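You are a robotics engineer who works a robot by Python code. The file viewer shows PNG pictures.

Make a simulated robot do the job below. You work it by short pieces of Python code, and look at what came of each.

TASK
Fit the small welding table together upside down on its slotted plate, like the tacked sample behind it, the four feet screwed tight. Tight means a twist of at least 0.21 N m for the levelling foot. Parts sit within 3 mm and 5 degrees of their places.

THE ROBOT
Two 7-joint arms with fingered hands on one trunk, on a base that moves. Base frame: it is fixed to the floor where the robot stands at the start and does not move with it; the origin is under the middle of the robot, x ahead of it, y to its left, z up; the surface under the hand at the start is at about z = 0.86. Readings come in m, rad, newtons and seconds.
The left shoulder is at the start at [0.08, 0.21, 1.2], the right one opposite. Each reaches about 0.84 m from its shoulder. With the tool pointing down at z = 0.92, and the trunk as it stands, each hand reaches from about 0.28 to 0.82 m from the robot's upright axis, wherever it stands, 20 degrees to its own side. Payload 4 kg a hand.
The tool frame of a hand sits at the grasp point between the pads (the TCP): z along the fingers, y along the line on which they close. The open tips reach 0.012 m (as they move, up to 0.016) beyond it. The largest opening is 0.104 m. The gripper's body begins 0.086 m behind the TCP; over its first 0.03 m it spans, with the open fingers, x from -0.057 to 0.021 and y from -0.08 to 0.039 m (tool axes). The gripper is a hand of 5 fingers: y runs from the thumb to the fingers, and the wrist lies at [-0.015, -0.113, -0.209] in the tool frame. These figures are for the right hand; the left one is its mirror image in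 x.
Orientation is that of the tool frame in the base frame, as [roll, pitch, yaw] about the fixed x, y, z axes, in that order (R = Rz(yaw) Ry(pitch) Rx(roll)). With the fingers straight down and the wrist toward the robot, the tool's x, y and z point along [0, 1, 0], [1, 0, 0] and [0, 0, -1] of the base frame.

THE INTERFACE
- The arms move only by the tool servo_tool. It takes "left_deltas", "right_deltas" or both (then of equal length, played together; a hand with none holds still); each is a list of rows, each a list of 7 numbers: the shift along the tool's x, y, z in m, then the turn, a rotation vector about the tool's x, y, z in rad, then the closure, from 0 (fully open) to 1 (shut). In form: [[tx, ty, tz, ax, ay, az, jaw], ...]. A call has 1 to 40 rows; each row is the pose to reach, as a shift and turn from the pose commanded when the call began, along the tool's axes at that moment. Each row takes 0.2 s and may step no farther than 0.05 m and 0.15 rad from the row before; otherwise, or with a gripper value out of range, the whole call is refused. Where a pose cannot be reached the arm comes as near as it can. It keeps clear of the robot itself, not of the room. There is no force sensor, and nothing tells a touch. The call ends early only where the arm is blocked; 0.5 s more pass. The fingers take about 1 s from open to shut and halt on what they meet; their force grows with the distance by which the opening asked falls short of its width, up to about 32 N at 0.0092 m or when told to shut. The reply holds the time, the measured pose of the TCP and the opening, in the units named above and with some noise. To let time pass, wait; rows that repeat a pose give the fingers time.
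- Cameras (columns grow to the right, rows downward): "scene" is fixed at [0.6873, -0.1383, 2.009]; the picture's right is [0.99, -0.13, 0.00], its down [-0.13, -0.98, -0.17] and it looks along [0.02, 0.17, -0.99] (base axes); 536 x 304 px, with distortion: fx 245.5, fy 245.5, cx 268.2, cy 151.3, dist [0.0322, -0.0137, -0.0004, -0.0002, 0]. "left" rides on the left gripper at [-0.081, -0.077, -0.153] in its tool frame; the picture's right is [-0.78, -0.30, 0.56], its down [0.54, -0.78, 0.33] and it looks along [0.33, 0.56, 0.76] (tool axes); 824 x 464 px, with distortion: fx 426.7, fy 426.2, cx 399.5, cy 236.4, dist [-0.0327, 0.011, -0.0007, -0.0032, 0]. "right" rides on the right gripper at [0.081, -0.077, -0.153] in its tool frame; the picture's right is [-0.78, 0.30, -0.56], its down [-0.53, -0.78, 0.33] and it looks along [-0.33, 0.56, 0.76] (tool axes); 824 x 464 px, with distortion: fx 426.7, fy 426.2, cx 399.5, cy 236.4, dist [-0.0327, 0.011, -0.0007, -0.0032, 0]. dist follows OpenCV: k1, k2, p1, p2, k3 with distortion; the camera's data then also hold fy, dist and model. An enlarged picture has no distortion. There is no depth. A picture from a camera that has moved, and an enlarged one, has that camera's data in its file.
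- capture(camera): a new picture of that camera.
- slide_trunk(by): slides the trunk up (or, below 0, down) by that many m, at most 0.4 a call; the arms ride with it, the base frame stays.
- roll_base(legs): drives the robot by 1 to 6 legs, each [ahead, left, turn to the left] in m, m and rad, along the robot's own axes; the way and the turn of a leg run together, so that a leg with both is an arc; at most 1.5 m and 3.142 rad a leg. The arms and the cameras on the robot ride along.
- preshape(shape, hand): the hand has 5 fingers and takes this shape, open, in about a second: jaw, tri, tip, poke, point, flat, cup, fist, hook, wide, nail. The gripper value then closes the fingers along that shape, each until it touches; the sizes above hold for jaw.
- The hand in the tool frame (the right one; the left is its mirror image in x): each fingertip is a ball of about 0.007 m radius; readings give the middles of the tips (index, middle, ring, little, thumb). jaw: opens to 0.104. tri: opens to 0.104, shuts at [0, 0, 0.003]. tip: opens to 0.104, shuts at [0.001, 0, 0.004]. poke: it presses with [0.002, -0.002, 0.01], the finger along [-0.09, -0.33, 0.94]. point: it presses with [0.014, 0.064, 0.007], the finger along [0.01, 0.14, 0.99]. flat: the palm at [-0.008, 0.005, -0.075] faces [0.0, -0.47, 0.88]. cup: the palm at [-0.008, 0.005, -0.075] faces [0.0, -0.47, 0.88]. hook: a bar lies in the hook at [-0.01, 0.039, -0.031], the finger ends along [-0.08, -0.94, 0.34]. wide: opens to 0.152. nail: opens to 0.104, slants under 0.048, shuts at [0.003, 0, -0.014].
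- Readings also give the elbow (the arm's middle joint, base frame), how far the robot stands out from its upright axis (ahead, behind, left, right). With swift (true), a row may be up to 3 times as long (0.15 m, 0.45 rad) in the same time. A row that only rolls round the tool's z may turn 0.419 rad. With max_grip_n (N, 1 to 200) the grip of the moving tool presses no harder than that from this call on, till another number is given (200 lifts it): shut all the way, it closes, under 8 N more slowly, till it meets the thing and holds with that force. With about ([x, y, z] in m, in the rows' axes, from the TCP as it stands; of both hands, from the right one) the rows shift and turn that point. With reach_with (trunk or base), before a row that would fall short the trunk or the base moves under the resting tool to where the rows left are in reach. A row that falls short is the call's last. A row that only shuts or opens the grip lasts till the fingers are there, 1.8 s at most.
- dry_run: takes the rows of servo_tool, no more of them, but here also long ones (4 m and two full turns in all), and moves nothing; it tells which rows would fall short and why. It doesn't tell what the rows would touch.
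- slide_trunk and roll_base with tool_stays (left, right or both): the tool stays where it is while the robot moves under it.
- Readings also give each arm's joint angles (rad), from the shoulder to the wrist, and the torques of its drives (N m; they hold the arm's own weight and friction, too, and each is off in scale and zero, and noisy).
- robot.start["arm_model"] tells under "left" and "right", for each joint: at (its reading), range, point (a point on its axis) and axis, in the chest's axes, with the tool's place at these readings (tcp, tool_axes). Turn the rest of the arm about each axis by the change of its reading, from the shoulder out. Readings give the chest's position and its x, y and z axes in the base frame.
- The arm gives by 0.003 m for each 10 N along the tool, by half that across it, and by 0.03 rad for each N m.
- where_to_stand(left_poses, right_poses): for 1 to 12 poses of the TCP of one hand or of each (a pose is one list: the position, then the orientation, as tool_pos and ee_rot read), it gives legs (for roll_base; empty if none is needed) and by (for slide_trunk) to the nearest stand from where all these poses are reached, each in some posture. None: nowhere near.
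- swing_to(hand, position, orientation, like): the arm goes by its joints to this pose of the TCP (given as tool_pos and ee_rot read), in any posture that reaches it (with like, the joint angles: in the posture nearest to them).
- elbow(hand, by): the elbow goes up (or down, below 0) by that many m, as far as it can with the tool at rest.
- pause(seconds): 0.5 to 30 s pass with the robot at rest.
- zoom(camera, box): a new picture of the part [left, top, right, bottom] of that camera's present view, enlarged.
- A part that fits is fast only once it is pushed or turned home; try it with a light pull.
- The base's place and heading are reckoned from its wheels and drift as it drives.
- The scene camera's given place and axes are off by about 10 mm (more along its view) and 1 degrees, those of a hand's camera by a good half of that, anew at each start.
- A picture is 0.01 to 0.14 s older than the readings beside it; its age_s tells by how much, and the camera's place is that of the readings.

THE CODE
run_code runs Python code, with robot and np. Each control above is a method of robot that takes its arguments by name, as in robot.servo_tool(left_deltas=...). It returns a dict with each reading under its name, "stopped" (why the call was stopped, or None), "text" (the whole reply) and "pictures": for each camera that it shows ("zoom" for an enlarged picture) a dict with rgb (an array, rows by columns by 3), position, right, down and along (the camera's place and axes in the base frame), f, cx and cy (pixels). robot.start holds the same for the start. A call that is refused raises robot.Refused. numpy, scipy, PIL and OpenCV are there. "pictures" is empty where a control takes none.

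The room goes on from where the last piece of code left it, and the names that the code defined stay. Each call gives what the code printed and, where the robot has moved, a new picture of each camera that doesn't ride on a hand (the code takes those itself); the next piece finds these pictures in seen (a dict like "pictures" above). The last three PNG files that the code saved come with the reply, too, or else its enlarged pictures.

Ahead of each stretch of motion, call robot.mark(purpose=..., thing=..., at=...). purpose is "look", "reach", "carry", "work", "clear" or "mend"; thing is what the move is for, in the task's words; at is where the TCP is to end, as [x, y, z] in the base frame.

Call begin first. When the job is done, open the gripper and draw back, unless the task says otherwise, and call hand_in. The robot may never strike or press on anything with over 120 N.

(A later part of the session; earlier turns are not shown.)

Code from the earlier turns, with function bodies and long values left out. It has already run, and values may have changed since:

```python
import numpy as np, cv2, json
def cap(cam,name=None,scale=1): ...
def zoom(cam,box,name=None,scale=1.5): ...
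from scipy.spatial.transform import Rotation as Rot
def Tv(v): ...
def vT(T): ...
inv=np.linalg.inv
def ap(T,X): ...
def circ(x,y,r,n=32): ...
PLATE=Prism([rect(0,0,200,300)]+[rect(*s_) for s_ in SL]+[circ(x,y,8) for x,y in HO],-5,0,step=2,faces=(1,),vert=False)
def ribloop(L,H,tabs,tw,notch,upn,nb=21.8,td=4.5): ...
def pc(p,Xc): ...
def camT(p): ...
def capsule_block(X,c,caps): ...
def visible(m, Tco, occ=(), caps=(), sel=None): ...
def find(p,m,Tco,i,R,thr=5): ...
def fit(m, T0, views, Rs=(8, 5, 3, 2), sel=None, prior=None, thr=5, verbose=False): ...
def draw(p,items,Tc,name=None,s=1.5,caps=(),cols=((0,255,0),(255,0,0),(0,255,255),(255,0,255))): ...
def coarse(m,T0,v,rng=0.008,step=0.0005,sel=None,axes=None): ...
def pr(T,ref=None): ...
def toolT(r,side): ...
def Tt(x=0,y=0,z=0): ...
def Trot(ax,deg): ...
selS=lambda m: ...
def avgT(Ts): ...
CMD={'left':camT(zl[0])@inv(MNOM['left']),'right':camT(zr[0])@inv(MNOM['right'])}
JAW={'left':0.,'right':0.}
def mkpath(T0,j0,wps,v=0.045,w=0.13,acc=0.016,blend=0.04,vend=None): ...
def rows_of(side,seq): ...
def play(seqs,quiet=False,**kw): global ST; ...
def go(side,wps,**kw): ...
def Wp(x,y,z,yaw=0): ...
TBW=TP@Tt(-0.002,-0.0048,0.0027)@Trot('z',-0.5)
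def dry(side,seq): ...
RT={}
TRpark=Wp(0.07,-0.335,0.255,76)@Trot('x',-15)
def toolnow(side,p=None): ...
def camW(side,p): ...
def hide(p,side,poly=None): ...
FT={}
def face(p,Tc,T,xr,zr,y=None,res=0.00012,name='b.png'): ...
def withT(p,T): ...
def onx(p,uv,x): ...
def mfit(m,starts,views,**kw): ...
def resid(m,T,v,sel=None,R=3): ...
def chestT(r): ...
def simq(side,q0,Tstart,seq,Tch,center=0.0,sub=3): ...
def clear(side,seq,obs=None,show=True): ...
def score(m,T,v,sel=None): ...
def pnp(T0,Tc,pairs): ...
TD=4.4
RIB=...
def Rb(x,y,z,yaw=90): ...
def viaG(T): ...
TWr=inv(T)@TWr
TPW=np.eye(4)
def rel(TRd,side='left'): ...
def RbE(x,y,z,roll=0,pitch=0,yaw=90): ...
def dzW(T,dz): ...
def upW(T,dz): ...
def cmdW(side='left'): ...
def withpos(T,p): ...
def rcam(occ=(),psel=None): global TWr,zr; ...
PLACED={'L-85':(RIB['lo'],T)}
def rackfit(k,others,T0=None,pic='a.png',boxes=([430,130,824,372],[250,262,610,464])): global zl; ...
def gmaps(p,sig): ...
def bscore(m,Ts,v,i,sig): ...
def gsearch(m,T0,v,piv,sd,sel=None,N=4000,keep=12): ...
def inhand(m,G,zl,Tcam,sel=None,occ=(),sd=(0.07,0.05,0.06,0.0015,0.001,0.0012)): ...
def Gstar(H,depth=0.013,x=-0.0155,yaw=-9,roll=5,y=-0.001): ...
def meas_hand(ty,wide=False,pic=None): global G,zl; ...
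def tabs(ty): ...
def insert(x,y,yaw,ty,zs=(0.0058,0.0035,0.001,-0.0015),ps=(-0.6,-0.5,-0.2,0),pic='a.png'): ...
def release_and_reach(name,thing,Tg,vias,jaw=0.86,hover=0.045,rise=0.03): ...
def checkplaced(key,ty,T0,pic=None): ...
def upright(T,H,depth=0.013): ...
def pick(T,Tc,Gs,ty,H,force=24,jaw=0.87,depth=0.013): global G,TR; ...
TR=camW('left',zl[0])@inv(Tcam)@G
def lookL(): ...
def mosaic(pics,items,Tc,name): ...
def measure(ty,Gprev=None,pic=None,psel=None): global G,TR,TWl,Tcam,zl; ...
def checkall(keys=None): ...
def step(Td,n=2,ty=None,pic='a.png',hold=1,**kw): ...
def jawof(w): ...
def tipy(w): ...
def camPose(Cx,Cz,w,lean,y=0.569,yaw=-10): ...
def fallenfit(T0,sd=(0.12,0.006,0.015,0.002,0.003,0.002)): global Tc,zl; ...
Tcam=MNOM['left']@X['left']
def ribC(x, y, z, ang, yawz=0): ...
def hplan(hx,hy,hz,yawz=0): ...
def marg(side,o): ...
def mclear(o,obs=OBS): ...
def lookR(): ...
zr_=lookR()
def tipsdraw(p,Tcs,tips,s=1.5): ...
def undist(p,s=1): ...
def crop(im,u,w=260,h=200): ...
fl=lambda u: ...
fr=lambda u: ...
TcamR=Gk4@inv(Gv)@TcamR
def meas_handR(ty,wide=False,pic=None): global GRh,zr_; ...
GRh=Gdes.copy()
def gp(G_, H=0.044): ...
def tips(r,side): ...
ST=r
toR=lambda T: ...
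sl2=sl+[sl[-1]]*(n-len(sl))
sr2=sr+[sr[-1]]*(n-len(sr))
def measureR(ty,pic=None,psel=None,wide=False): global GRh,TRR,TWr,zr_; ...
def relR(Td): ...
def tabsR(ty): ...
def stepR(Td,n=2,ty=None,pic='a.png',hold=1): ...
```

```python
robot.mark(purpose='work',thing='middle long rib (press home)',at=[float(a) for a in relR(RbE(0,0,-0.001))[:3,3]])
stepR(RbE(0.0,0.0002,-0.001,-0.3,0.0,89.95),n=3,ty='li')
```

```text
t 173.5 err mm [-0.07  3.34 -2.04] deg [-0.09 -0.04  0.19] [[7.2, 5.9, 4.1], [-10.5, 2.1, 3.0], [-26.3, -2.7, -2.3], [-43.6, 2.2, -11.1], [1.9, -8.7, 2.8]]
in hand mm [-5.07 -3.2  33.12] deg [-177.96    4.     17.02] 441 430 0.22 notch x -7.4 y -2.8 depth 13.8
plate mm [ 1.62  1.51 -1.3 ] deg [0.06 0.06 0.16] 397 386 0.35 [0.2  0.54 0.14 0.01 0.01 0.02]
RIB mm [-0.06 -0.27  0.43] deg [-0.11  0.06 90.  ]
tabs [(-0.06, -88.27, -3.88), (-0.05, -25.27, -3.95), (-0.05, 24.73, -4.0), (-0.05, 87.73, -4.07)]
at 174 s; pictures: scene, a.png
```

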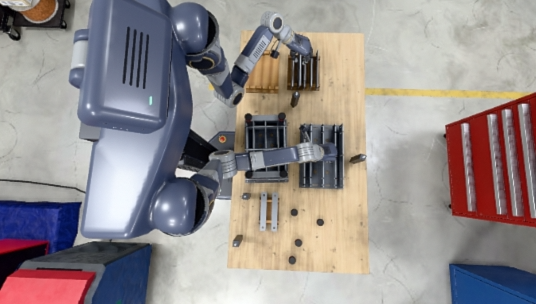

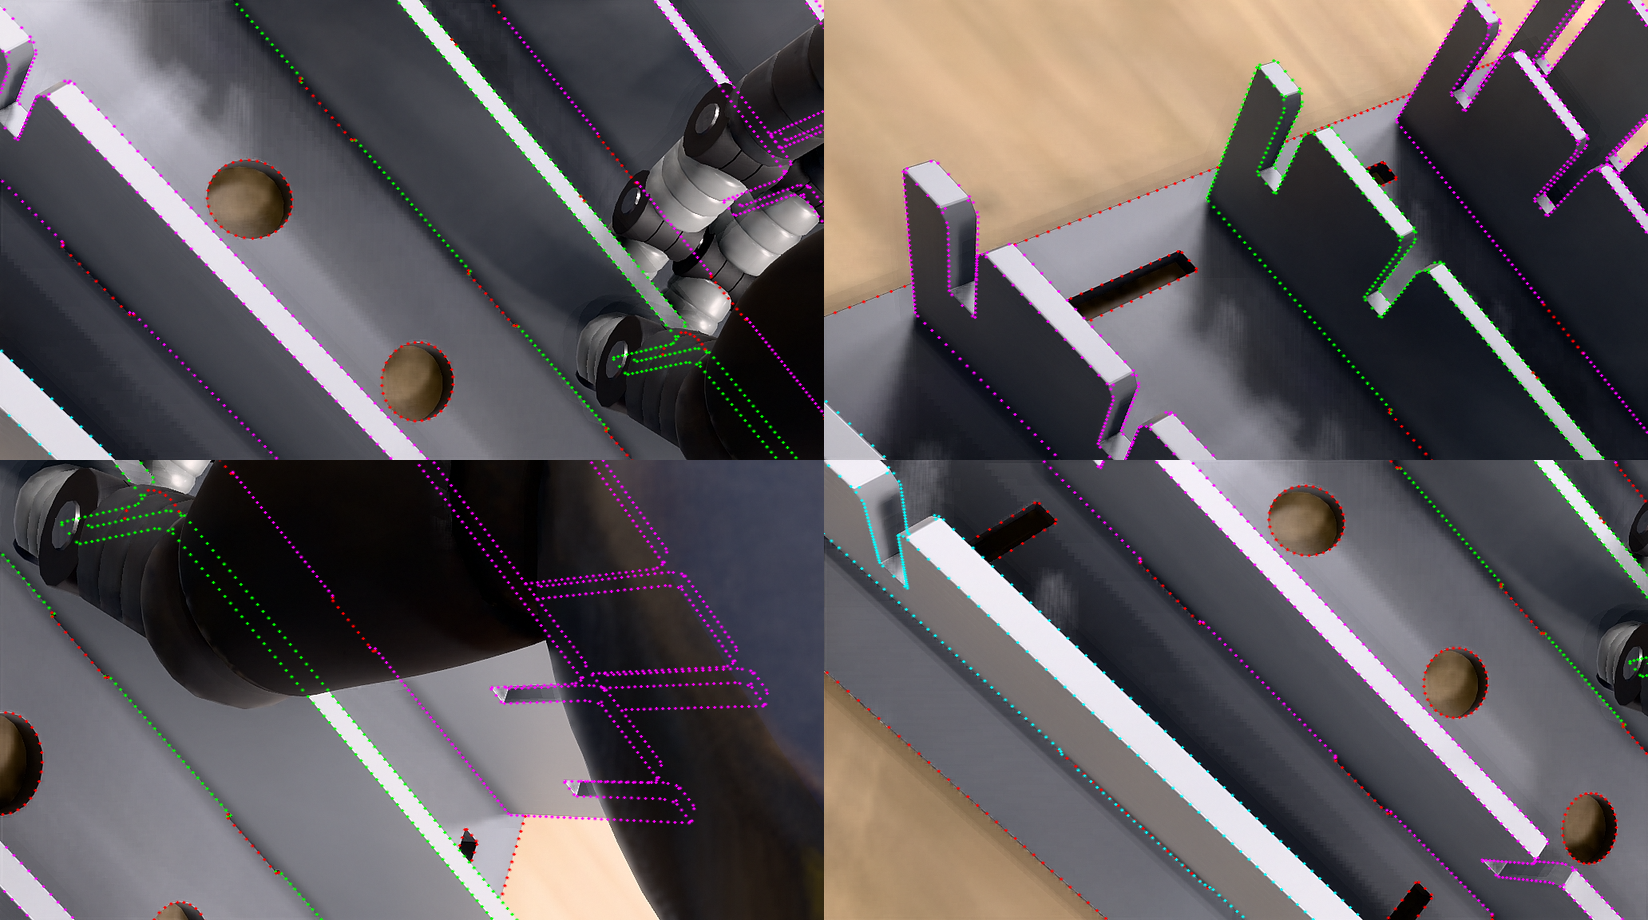

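```python
PLACED['L0']=(RIB['li'],RbE(0,-0.0002,0,0,0,90))
zl=lookL(); Tc=camW('left',zl[0])
for k in ['c1','c2','c3','c4','c5']: FT[k]=Tt(0,0,0.0015)@RT[k][1]
def fitrack(keys,zl,Tc,allk,sd=(0.06,0.004,0.006,0.002,0.002,0.0015)):
    sel=lambda m:m.P[:,2]>0.003
    for k in keys:
        m=RIB[RT[k][0]]; v=dict(pics=zl,T=Tc,occ=[(RIB[RT[j][0]],FT[j]) for j in allk if j!=k])
        T,info=mfit(m,gsearch(m,FT[k],v,np.array([0,0,0.0]),sd,sel)+[FT[k]],[v],Rs=(6,4,3,2,2),sel=sel); FT[k]=T; print(k,pr(T),info['n'],info['inl'],info['sg'],'top',np.round(ap(T,[0,0,0.056 if RT[k][0]=='co' else 0.044])*1e3,1))
RK=['c1','c2','c3','c4','c5']
fitrack(['c1','c2','c3'],zl,Tc,RK)
mosaic(zl,[(RIB[RT[k][0]],FT[k]) for k in ['c2','c1','c3','c4']],Tc,'a.png'); p=cap('left','b.png',1.5)
```

```text
c1 mm [-150.11  411.42    9.99] deg [ 6.98 -0.39 89.88] 633 603 0.21 top [-144.8  411.1   53.7]
c2 mm [-120.42  410.55   10.23] deg [ 8.4  -0.27 89.84] 608 590 0.22 top [-112.2  410.3   65.6]
c3 mm [-90.59 410.9   12.39] deg [-0.29 -0.3  89.83] 329 329 0.13 top [-90.8 410.7  56.4]
at 174 s; pictures: a.png, b.png
```

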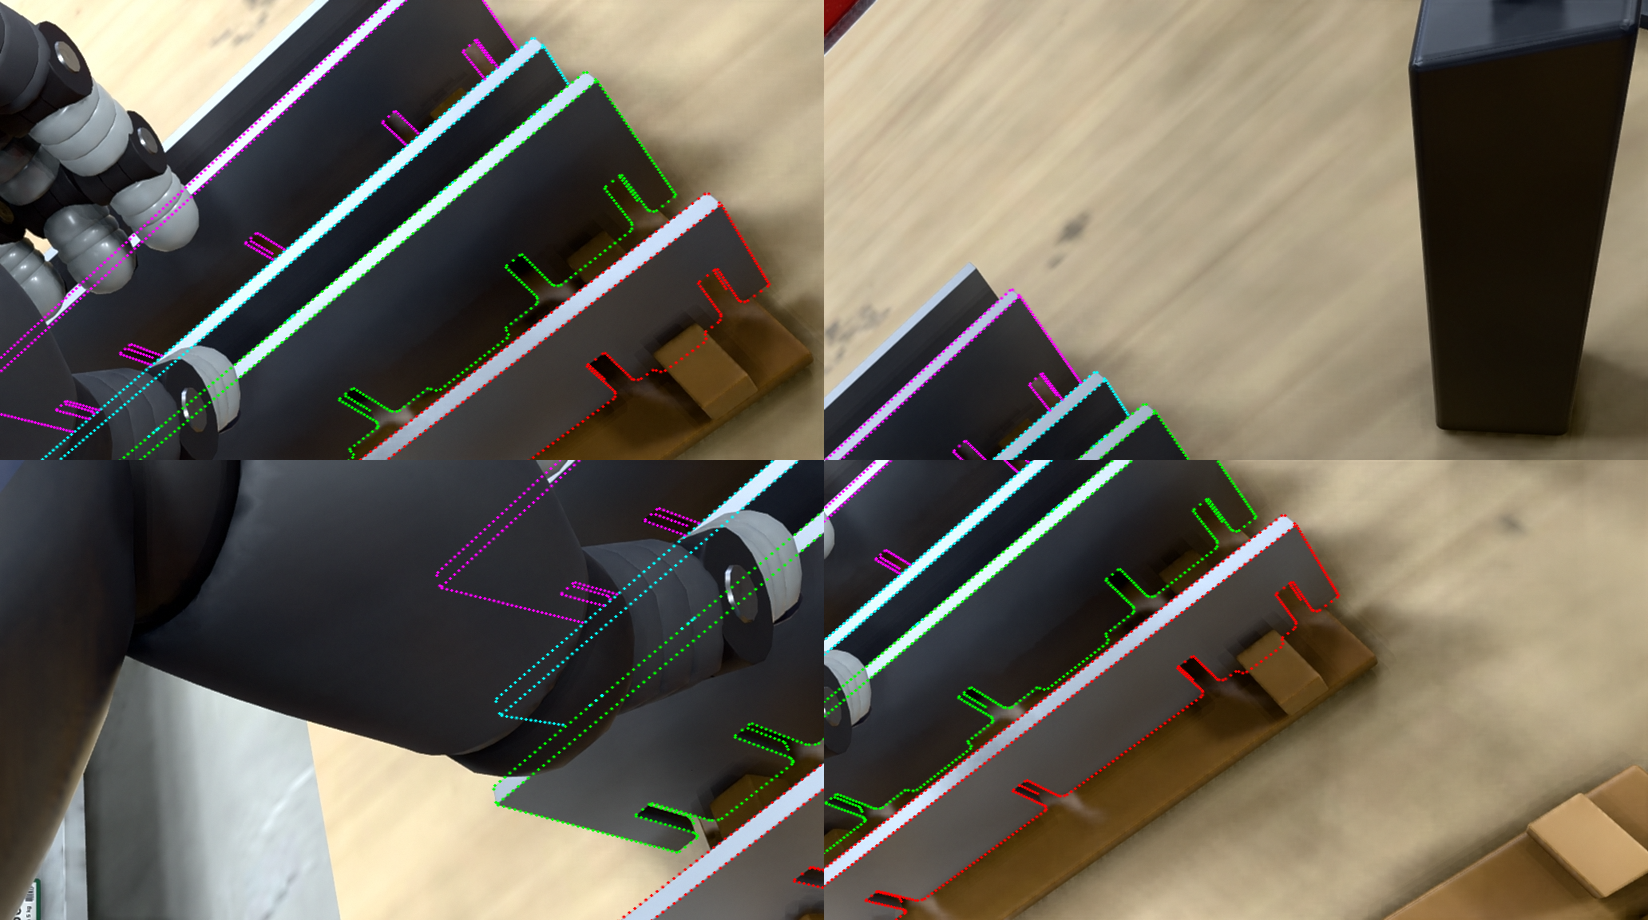

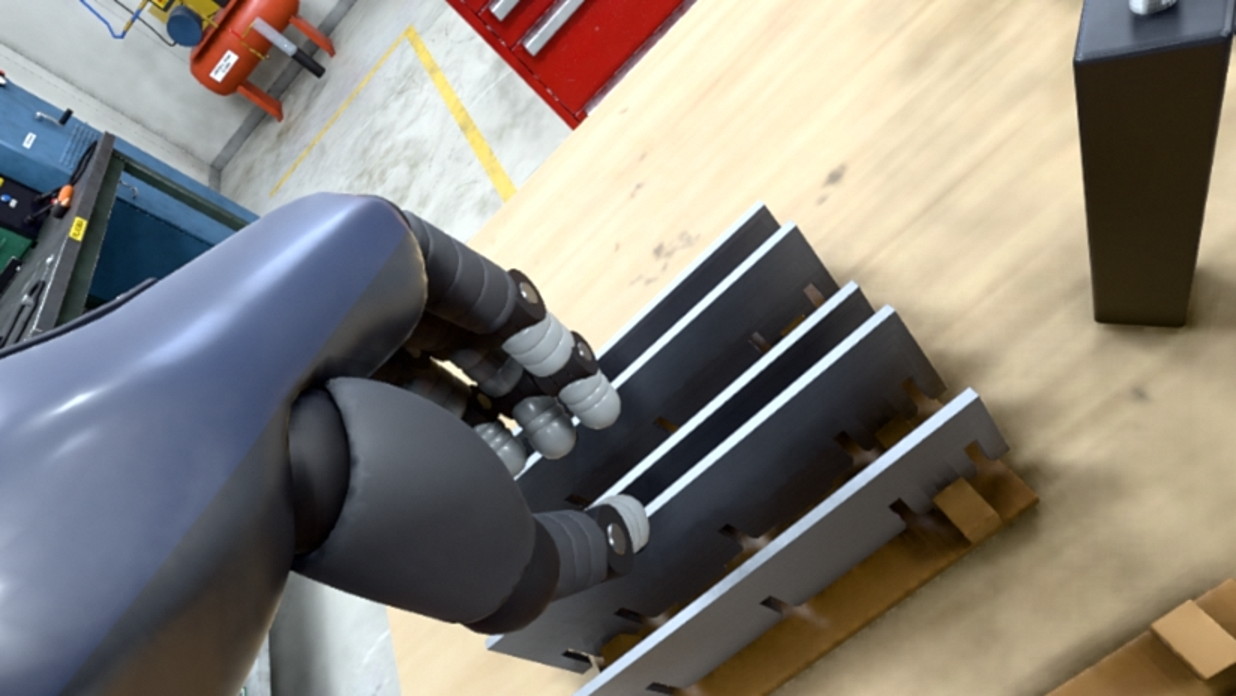

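```python
def Gc(H,roll=5,yaw=-9,y=-0.001,depth=0.0118,x=0.001): return Gstar(H,roll=roll,y=y,x=x,yaw=yaw,depth=depth)
Gs=Gc(0.056,roll=8,yaw=-8,y=0.0003)
Tg=CMD['left']@Tcam@inv(Tc)@FT['c2']@inv(Gs); print(pr(inv(TBW)@Tg))
sl=go('left',[(Tg@Gs@Tt(0,0,0.025)@inv(Gs),0.86),(Tg,0.86)],v=0.02,acc=0.008,blend=0.01)
sr=[(CMD['right'],0.86)]*2+mkpath(CMD['right'],0.86,[(upW(CMD['right'],0.07),0.86),(TBW@Wp(0.02,-0.12,0.19,5),0.5),(TBW@TRpark if TRpark[2,3]<0.5 else TRpark,0)],acc=0.012)
print(len(sl),len(sr)); o=clear('right',sr); print(marg('right',o))
sl=[(CMD['left'],JAW['left'])]*(len(sr)-len(sl))+sl
r=robot.dry_run(left_deltas=rows_of('left',sl),right_deltas=rows_of('right',sr)); print(r['text'][:200])
robot.mark(purpose='reach',thing='outer cross rib',at=[float(a) for a in Tg[:3,3]])
if 'every row' in r['text']:
    play({'left':sl,'right':sr},max_grip_n=17)
    zl=lookL(); Tc=camW('left',zl[0]); fitrack(['c2'],zl,Tc,RK); G=Tcam@inv(Tc)@FT['c2']; print(pr(G),gp(G,0.056),'want',pr(Gs)); p=cap('left','a.png',1.5)
    pr_=cap('right','b.png',1.5)
```

```text
mm [-111.17  409.3    56.22] deg [-179.85   -0.39   81.87]
6 21
rows 21 min clear 0.096 at 1 min margin 0.03 end q [ 0.36  1.22  0.81  0.53  0.11 -1.96 -1.86] elbow [-0.17  -0.288  0.405]
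(np.float64(0.03), 18, 5, np.float64(0.04))
every row is in reach
left fingertips at the last pose, as now bent (base frame): [[0.919, 0.388, 0.919], [0.923, 0.405, 0.919], [0.929, 0.421, 0.923], [0.936, 0.433, 0.936], [0.886, 0.405, 0.92]]
rig
t 179.7 left rows 21 err mm [ 0.66 -1.15 -1.17] deg [-0.01  0.24  0.17] open 0.0139 elbowW [-0.408  0.206  0.225] q [0.138, 0.147, 0.757, 1.543, 0.464, -1.328, -1.103] chest 1.3897
t 179.7 right rows 21 err mm [-0.72 -1.28 -0.34] deg [ 0.01 -0.13  0.27] open 0.1019 elbowW [-0.171 -0.287  0.402] q [0.36, 1.197, 0.785, 0.569, 0.143, -1.983, -1.852] chest 1.3897
c2 mm [-120.32  411.06    9.55] deg [ 8.37 -0.2  89.79] 493 485 0.27 top [-112.2  410.8   65. ]
mm [-2.13 -6.72 47.29] deg [-171.75   -0.32   -8.15] notch x -1.0 y -0.4 depth 11.2 want mm [ 0.13 -5.93 46.77] deg [-172.    0.   -8.]
at 180 s; pictures: scene, a.png, b.png
```

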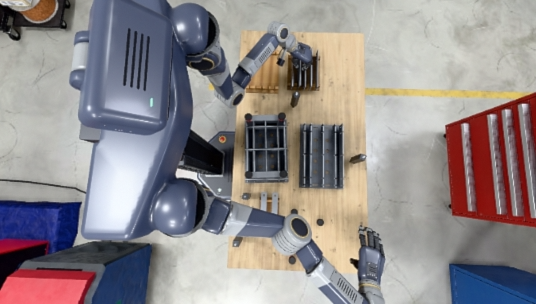

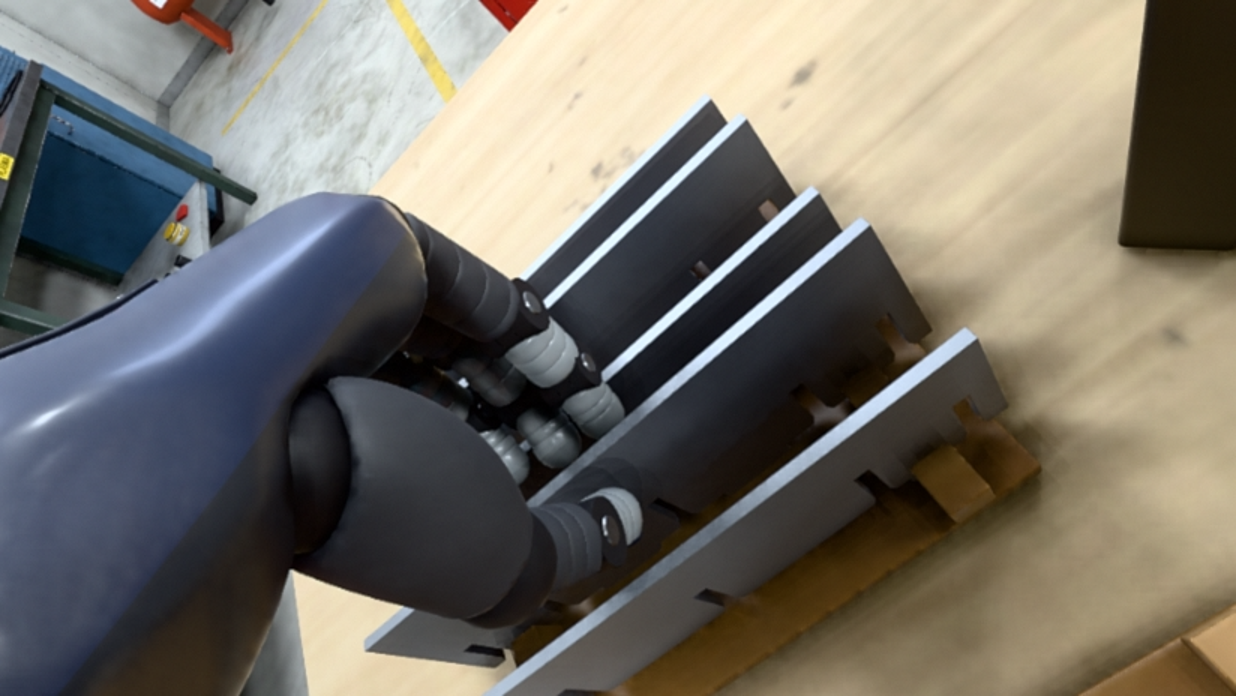

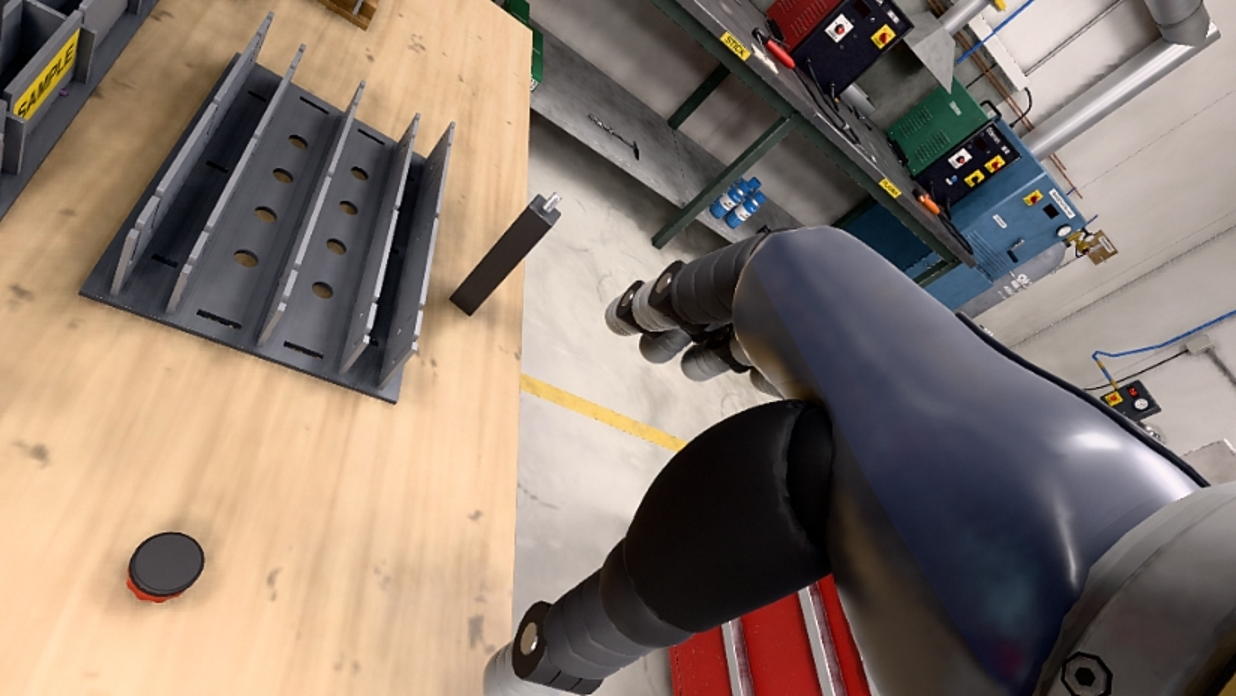

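```python
def rcam2():
    global TWr
    zr=[zoom('right',[40,15,320,160]),zoom('right',[40,140,320,280])]; Tc=camW('right',zr[0]); v=dict(pics=zr,T=Tc,occ=list(PLACED.values()))
    T,info=mfit(PLATE,gsearch(PLATE,TPW,v,np.zeros(3),(0.008,0.008,0.01,0.003,0.003,0.002)),[v],Rs=(6,4,3,2,2)); print('plate by right',pr(T),info['n'],info['inl'],info['sg']); TWr=TPW@inv(T)@Tc
rcam2(); checkall()
play({'left':[(CMD['left'],1)]},max_grip_n=17)
meas_hand('co'); print(gp(G,0.056),tips(ST,'left'))
Tn=cmdW()@G; print(pr(Tn))
e=Rot.from_matrix(Tn[:3,:3]).as_euler('xyz',degrees=True); p0=Tn[:3,3]
Gn=Gc(0.056,roll=5,yaw=-10,x=-0.001,depth=0.0112)
def viaGn(T): return (TBW@T@inv(Gn),1)
seq=go('left',[viaGn(RbE(p0[0]+0.001,p0[1],p0[2]+0.006,1,0,90)),viaGn(RbE(p0[0]+0.001,p0[1],p0[2]+0.035,0,0,90))],v=0.014,acc=0.006,blend=0.004)
robot.mark(purpose='carry',thing='outer cross rib',at=[float(a) for a in (TBW@Wp(0,0.135,0.047))[:3,3]])
play({'left':seq},max_grip_n=17); meas_hand('co',pic='a.png'); print(gp(G,0.056),tips(ST,'left'))
```

```text
plate by right mm [-1.81  2.12  0.21] deg [0.09 0.07 0.3 ] 1009 977 0.18
plate by right mm [ 0.01 -0.02  0.02] deg [-0.  0. -0.] 1095 1035 0.2
L-85 mm [-85.02  -0.44   0.03] deg [-0.02 -0.03 90.27] 827 796 0.15
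L+55 mm [54.85  0.3   0.09] deg [ 0.18 -0.   90.25] 701 679 0.13
L+85 mm [85.1   0.51 -0.24] deg [ 0.05  0.   89.97] 775 754 0.25
L-55 mm [-54.82   0.3    0.  ] deg [-0.08  0.   90.1 ] 619 563 0.14
L0 mm [-0.05 -0.34 -0.  ] deg [ 0.12  0.   90.08] 652 613 0.16
t 181.6 left rows 1 err mm [ 0.75 -1.5  -0.87] deg [0.11 0.12 0.17] open 0.0006 elbowW [-0.408  0.205  0.225] q [0.134, 0.141, 0.756, 1.546, 0.466, -1.326, -1.1] chest 1.3897
in hand mm [-2.75 -6.02 46.28] deg [-172.15   -0.22   -8.23] 610 589 0.3
notch x -1.7 y -0.1 depth 12.3 [[-6.3, 5.8, 3.5], [10.6, 4.8, 2.9], [28.4, 2.6, 0.2], [42.3, 1.9, -11.8], [-0.2, -8.4, 1.8]]
mm [-117.6   407.75    9.94] deg [ 7.94 -0.19 90.11]
t 183.7 left rows 5 err mm [-0.74 -0.48  0.87] deg [ 0.13 -0.08  0.16] open 0.0004 elbowW [-0.414  0.205  0.224] q [0.161, 0.119, 0.773, 1.653, 0.571, -1.403, -1.138] chest 1.3897
in hand mm [-2.27 -4.58 46.52] deg [-173.9     0.42  -10.9 ] 729 704 0.24
notch x -1.7 y 0.1 depth 12.2 [[-5.5, 7.1, 4.0], [10.7, 4.1, 3.4], [26.9, 2.2, 0.6], [42.3, 1.9, -11.8], [-0.2, -8.4, 1.8]]
at 184 s; pictures: scene, a.png
```

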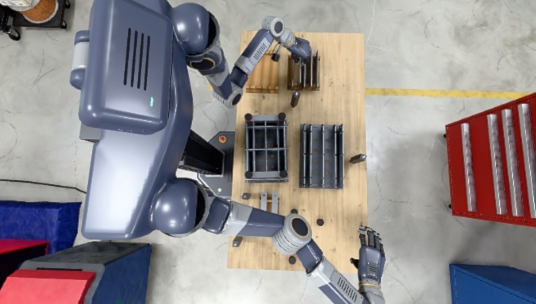

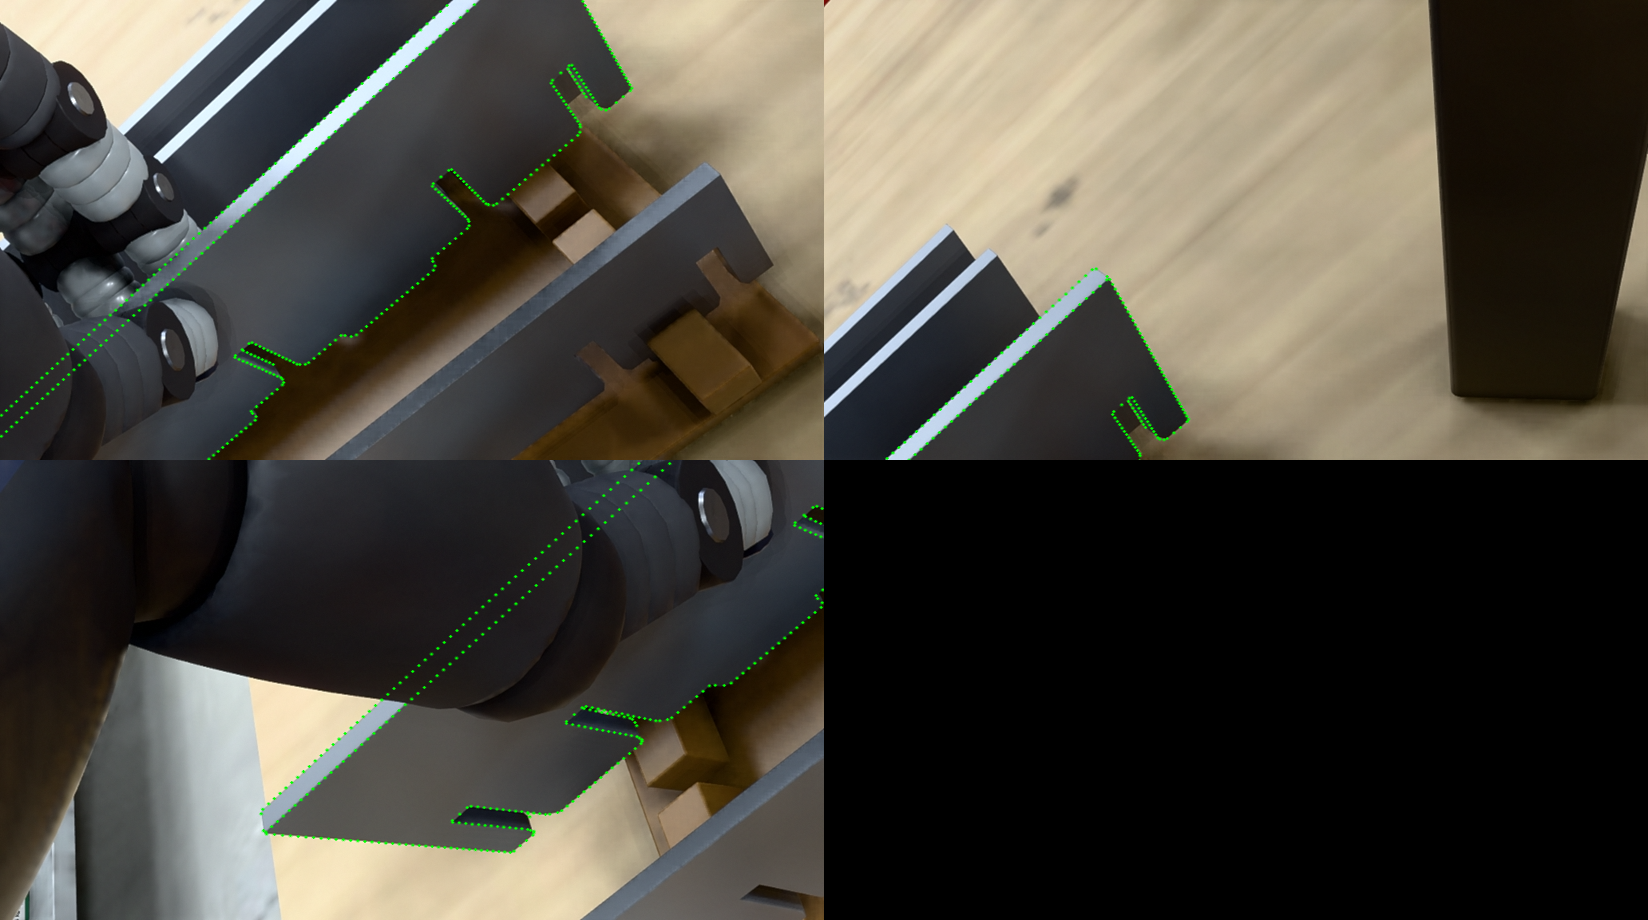

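```python
LEGA=np.array([-0.1345,0.2466])
def ccarry(ty,yt,zend=0.064,zc=0.088):
    Tn=cmdW()@G; p0=Tn[:3,3]
    wps=[viaG(RbE(p0[0],p0[1],zc,0,0,90)),viaG(RbE(0.005,0.33,zc+0.006,0,0,62)),viaG(RbE(0.008,max(yt+0.05,0.17),zc+0.004,0,0,12 if yt>0.1 else 20))]
    if yt<0.1: wps+=[viaG(RbE(0,yt+0.03,zc,0,0,0))]
    wps+=[viaG(RbE(0,yt,zend+0.012,0,0,0)),viaG(RbE(0,yt,zend,0,0,0))]
    seq=go('left',wps,v=0.04,acc=0.009,w=0.125,blend=0.035)
    o=clear('left',seq); print(marg('left',o)); Pm=RIB[ty].P[::5]; dl=[];zl_=[]
    for T,j in seq:
        P=ap(inv(TBW)@T@G,Pm); dl.append(np.linalg.norm(P[:,:2]-LEGA,axis=1).min()); zl_.append(P[:,2].min())
    print('leg',np.round(min(dl),3),'z',np.round(zl_,3)); print('x',np.round([(inv(TBW)@T@G)[0,3] for T,j in seq],3)); return seq
seq=ccarry('co',0.135); dry('left',seq)
```

```text
rows 19 min clear 0.105 at 3 min margin 0.14 end q [-0.04  0.72  0.29  0.88  0.53 -1.83 -1.86] elbow [-0.254  0.203  0.284]
(np.float64(0.14), 15, 5, np.float64(0.18))
leg 0.06 z [0.047 0.06  0.078 0.085 0.086 0.088 0.089 0.089 0.089 0.089 0.089 0.088 0.088 0.088 0.085 0.078 0.073 0.065 0.06 ]
x [-0.117 -0.117 -0.113 -0.094 -0.065 -0.035 -0.008  0.004  0.006  0.006  0.006  0.007  0.007  0.008  0.006  0.003  0.001  0.     0.   ]
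every row is in reach
left fingertips at the last pose, as now bent (base frame): [[0.957, 0.105, 0.975], [0.974, 0.102, 0.976], [0.99, 0.098, 0.979], [1.004, 0.094, 0.991], [0.968, 0.117, 0.975]]
at 184 s; pictures: scene
```

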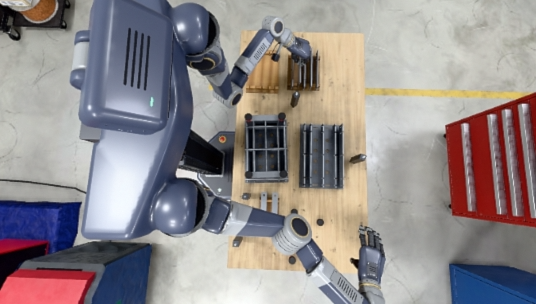

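```python
play({'left':seq},max_grip_n=17)
measure('co',pic='a.png'); tabs('co')
```

```text
t 188.7 left rows 19 err mm [-0.99 -0.61  0.39] deg [0.02 0.05 0.06] open 0.0 elbowW [-0.259  0.201  0.28 ] q [-0.049, 0.703, 0.311, 0.922, 0.522, -1.848, -1.859] chest 1.3884
in hand mm [-2.04 -4.67 46.8 ] deg [-174.2     0.47  -10.28] 579 547 0.3
plate mm [-0.53  1.28  0.93] deg [ 0.2  -0.27 -0.01] 614 614 0.23 [0.26 0.32 0.09 0.01 0.02 0.03]
RIB mm [  0.76 134.51  62.25] deg [-0.43  0.01 -0.7 ]
tabs [(-39.24, 134.96, 57.86), (40.76, 133.99, 57.85)]
at 189 s; pictures: scene, a.png
```

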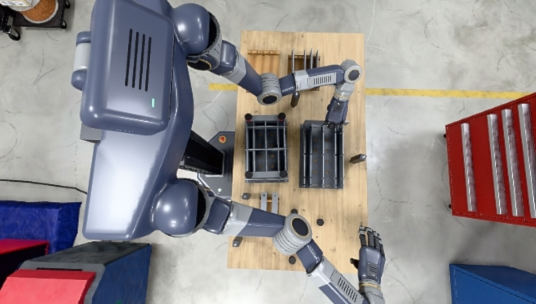

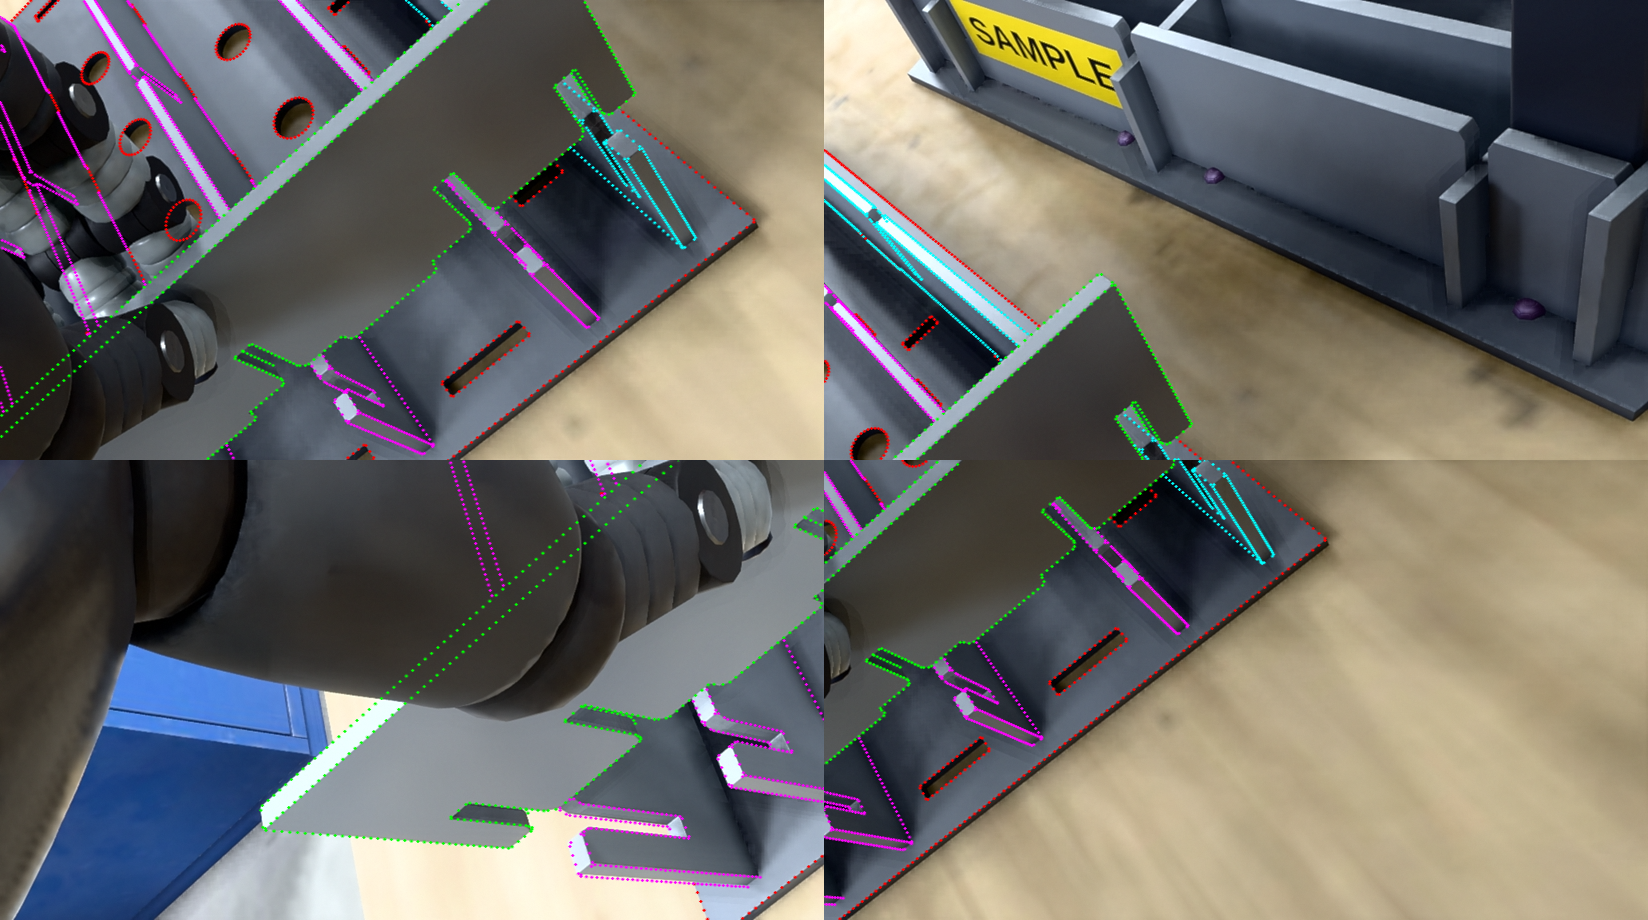

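```python
def cstep(ty,yt,zs,gain=1.0,x=0,pic='a.png',yaw=0,roll=0,pitch=0):
    e=Rot.from_matrix(TR[:3,:3]).as_euler('xyz',degrees=True); p=TR[:3,3]; g=gain
    s=[(rel(RbE(p[0]+(x-p[0])*g,p[1]+(yt-p[1])*g,z,e[0]+(roll-e[0])*g,e[1]+(pitch-e[1])*g,e[2]+(yaw-e[2])*g)),1) for z in zs]
    r=play({'left':s},quiet=True,max_grip_n=17); print('t',r['time'],'err',pr(toolT(r,'left'),CMD['left']),tips(r,'left')); measure(ty,pic=pic); tabs(ty)
cstep('co',0.135,[0.059,0.051,0.042,0.037,0.0365])
```

```text
t 189.9 err mm [-2.05 -0.17 -0.83] deg [ 0.17 -0.19  0.33] [[-6.9, 6.0, 3.4], [9.0, 3.6, 4.3], [27.4, 2.5, -0.9], [42.3, 1.9, -11.8], [0.9, -8.6, 2.2]]
in hand mm [-1.79 -3.83 47.19] deg [-175.62    0.64   -8.49] 489 458 0.25
plate mm [-0.93 -0.09  1.74] deg [ 0.19 -0.33  0.02] 532 532 0.23 [0.26 0.31 0.09 0.01 0.02 0.03]
RIB mm [ -0.26 134.39  35.94] deg [-1.31 -0.18 -1.96]
tabs [(-40.22, 135.65, 31.42), (39.73, 132.92, 31.67)]
at 190 s; pictures: scene, a.png
```

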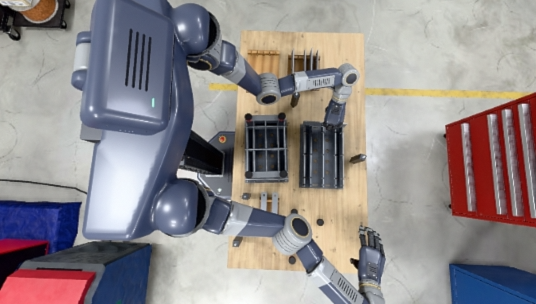

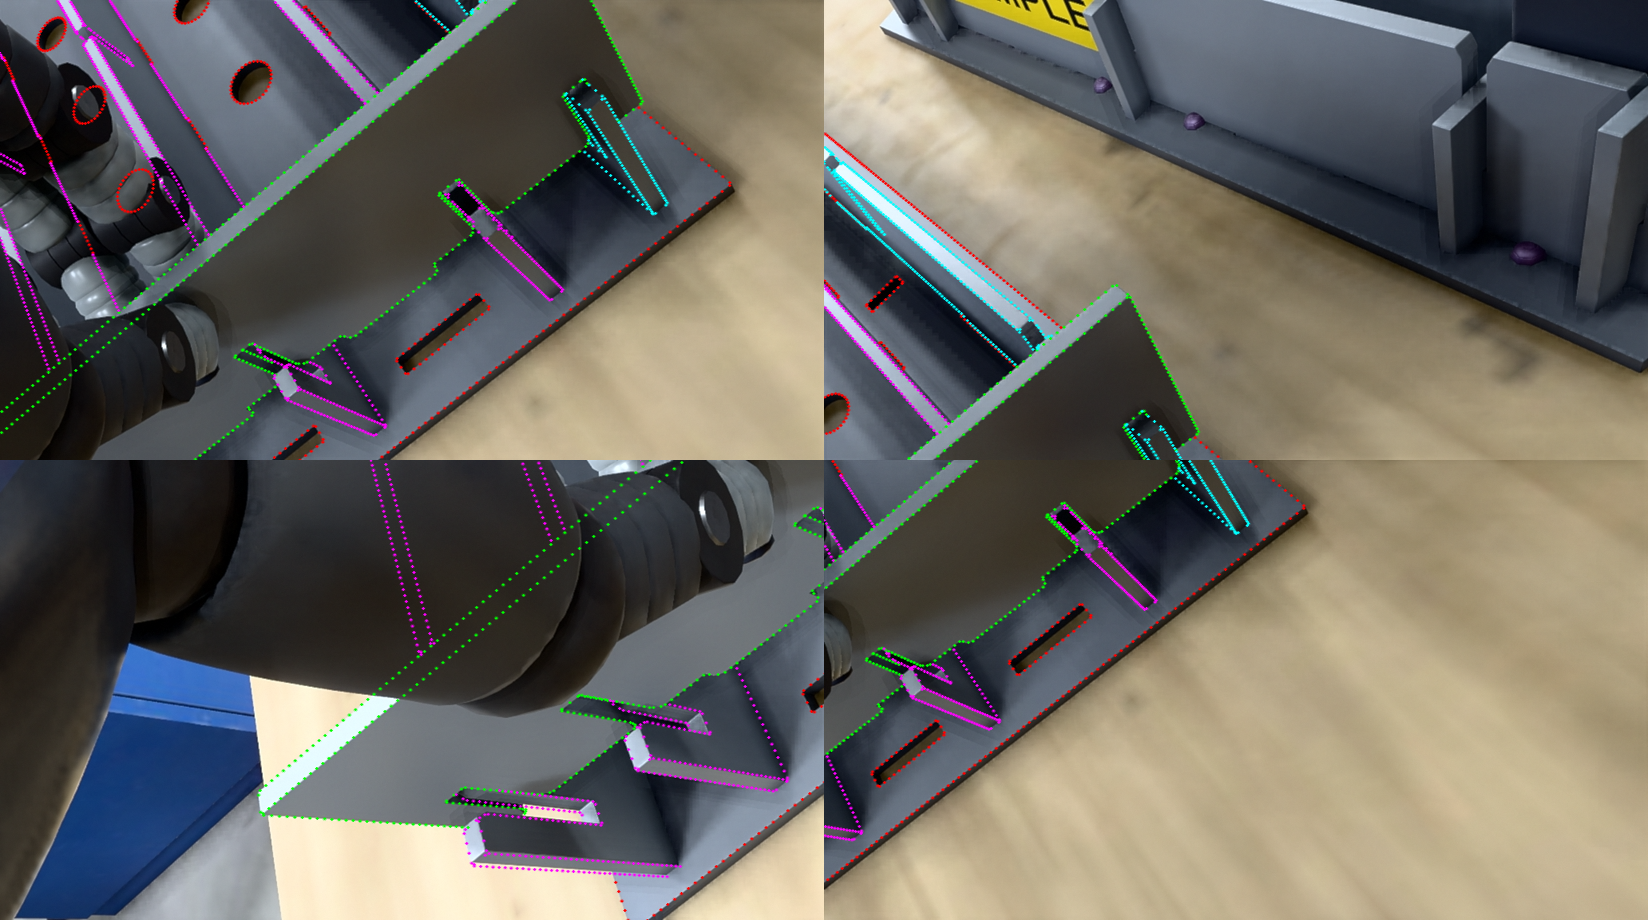

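```python
def cstep(ty,yt,zs,gain=1.0,x=0,pic='a.png',yaw=0,roll=0,pitch=0):
    e=Rot.from_matrix(TR[:3,:3]).as_euler('xyz',degrees=True); p=TR[:3,3]; g=gain
    s=[(rel(RbE(p[0]+(x-p[0])*g,p[1]+(yt-p[1])*g,z,e[0]+(roll-e[0])*g,e[1]+(pitch-e[1])*g,e[2]+(yaw-e[2])*g)),1) for z in zs]
    r=play({'left':s},quiet=True); print('t',r['time'],'err',pr(toolT(r,'left'),CMD['left']),tips(r,'left')); measure(ty,pic=pic); tabs(ty)
cstep('co',0.135,[0.0355,0.0348],gain=0.95)
```

```text
t 190.6 err mm [-0.74  0.36  1.1 ] deg [ 0.   -0.11  0.19] [[-6.9, 6.0, 3.4], [9.0, 3.6, 4.3], [28.5, 1.2, 0.7], [42.3, 1.9, -11.8], [0.9, -8.6, 2.2]]
in hand mm [-1.66 -3.65 47.2 ] deg [-175.88    0.67   -8.38] 495 459 0.24
plate mm [ 0.52 -0.23  2.26] deg [ 0.1  -0.34  0.01] 547 537 0.23 [0.26 0.31 0.09 0.01 0.01 0.03]
RIB mm [ -0.31 134.41  34.77] deg [-0.54 -0.09 -0.04]
tabs [(-40.3, 134.4, 30.31), (39.7, 134.34, 30.43)]
at 191 s; pictures: scene, a.png
```

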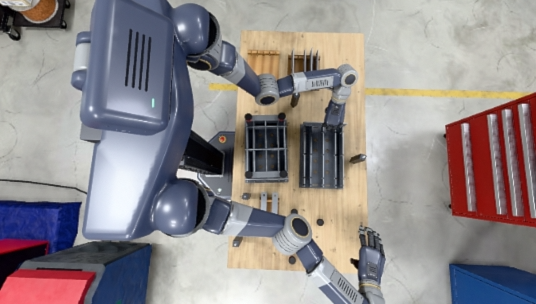

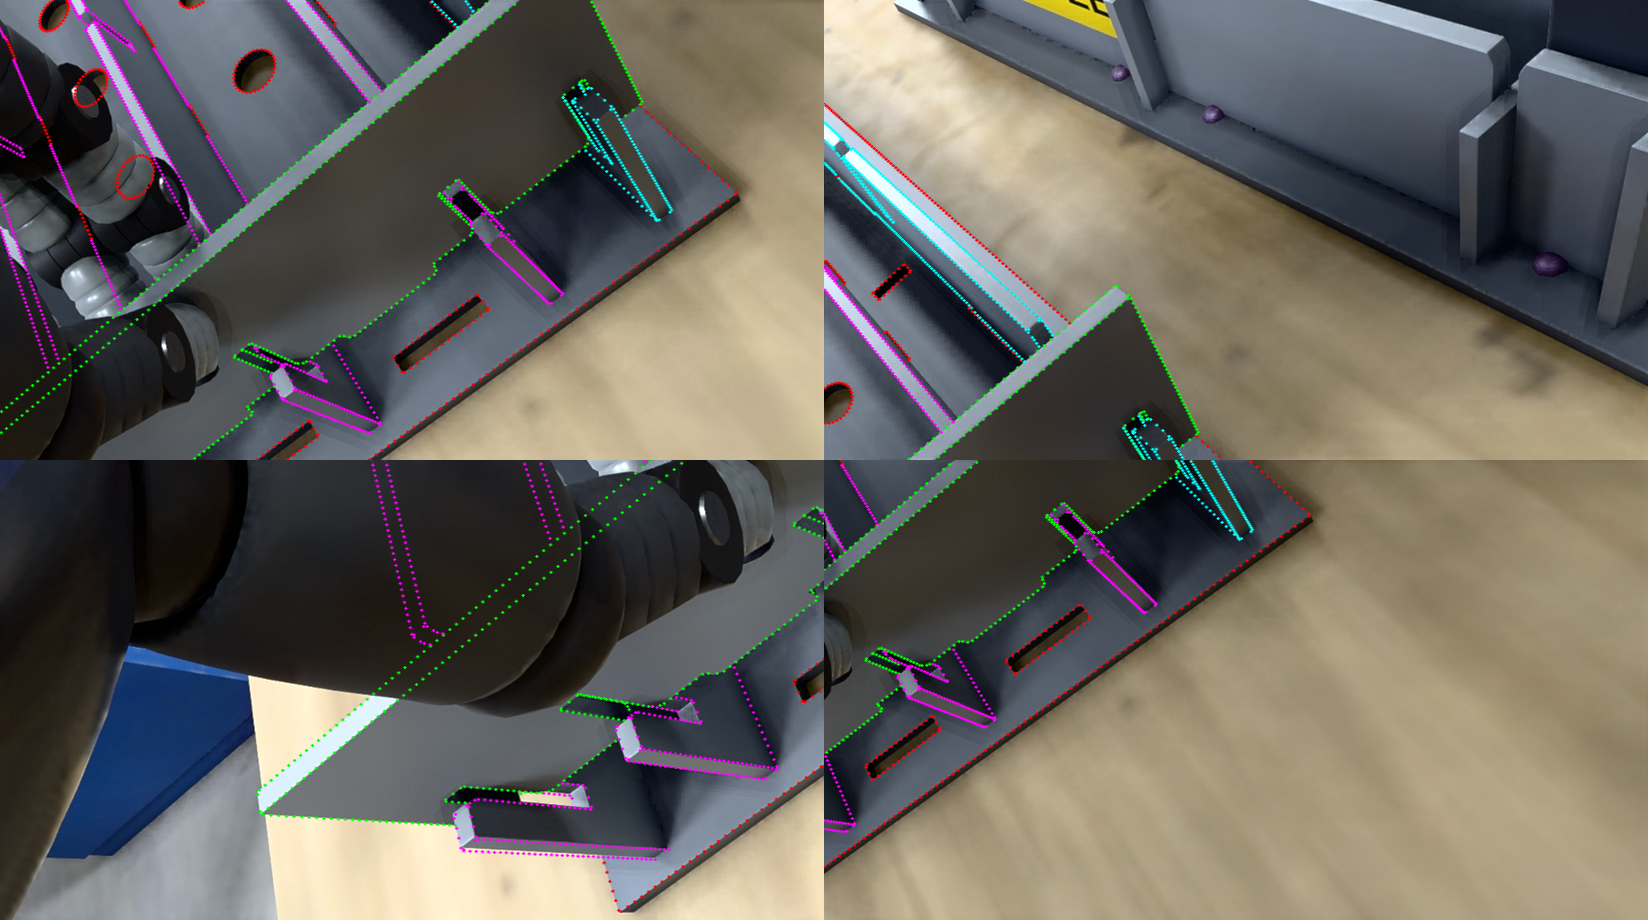

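```python
cstep('co',0.135,[0.032,0.027,0.021,0.015,0.010,0.007],gain=0.9)
```

```text
t 192.2 err mm [-1.85 -0.4  -0.03] deg [-0.07 -0.01  0.13] [[-6.9, 6.0, 3.4], [10.0, 5.1, 4.7], [27.1, 2.4, -0.8], [42.3, 1.9, -11.8], [0.9, -8.6, 2.2]]
in hand mm [-2.8  -3.16 47.35] deg [-176.05   -0.73   -8.58] 376 359 0.19
plate mm [-0.02 -0.29  0.66] deg [ 0.24 -0.29 -0.01] 511 510 0.21 [0.25 0.26 0.09 0.01 0.01 0.02]
RIB mm [ -0.58 134.96   7.14] deg [-0.2   1.42  0.06]
tabs [(-40.68, 134.9, 3.74), (39.3, 134.98, 1.75)]
at 192 s; pictures: scene, a.png
```

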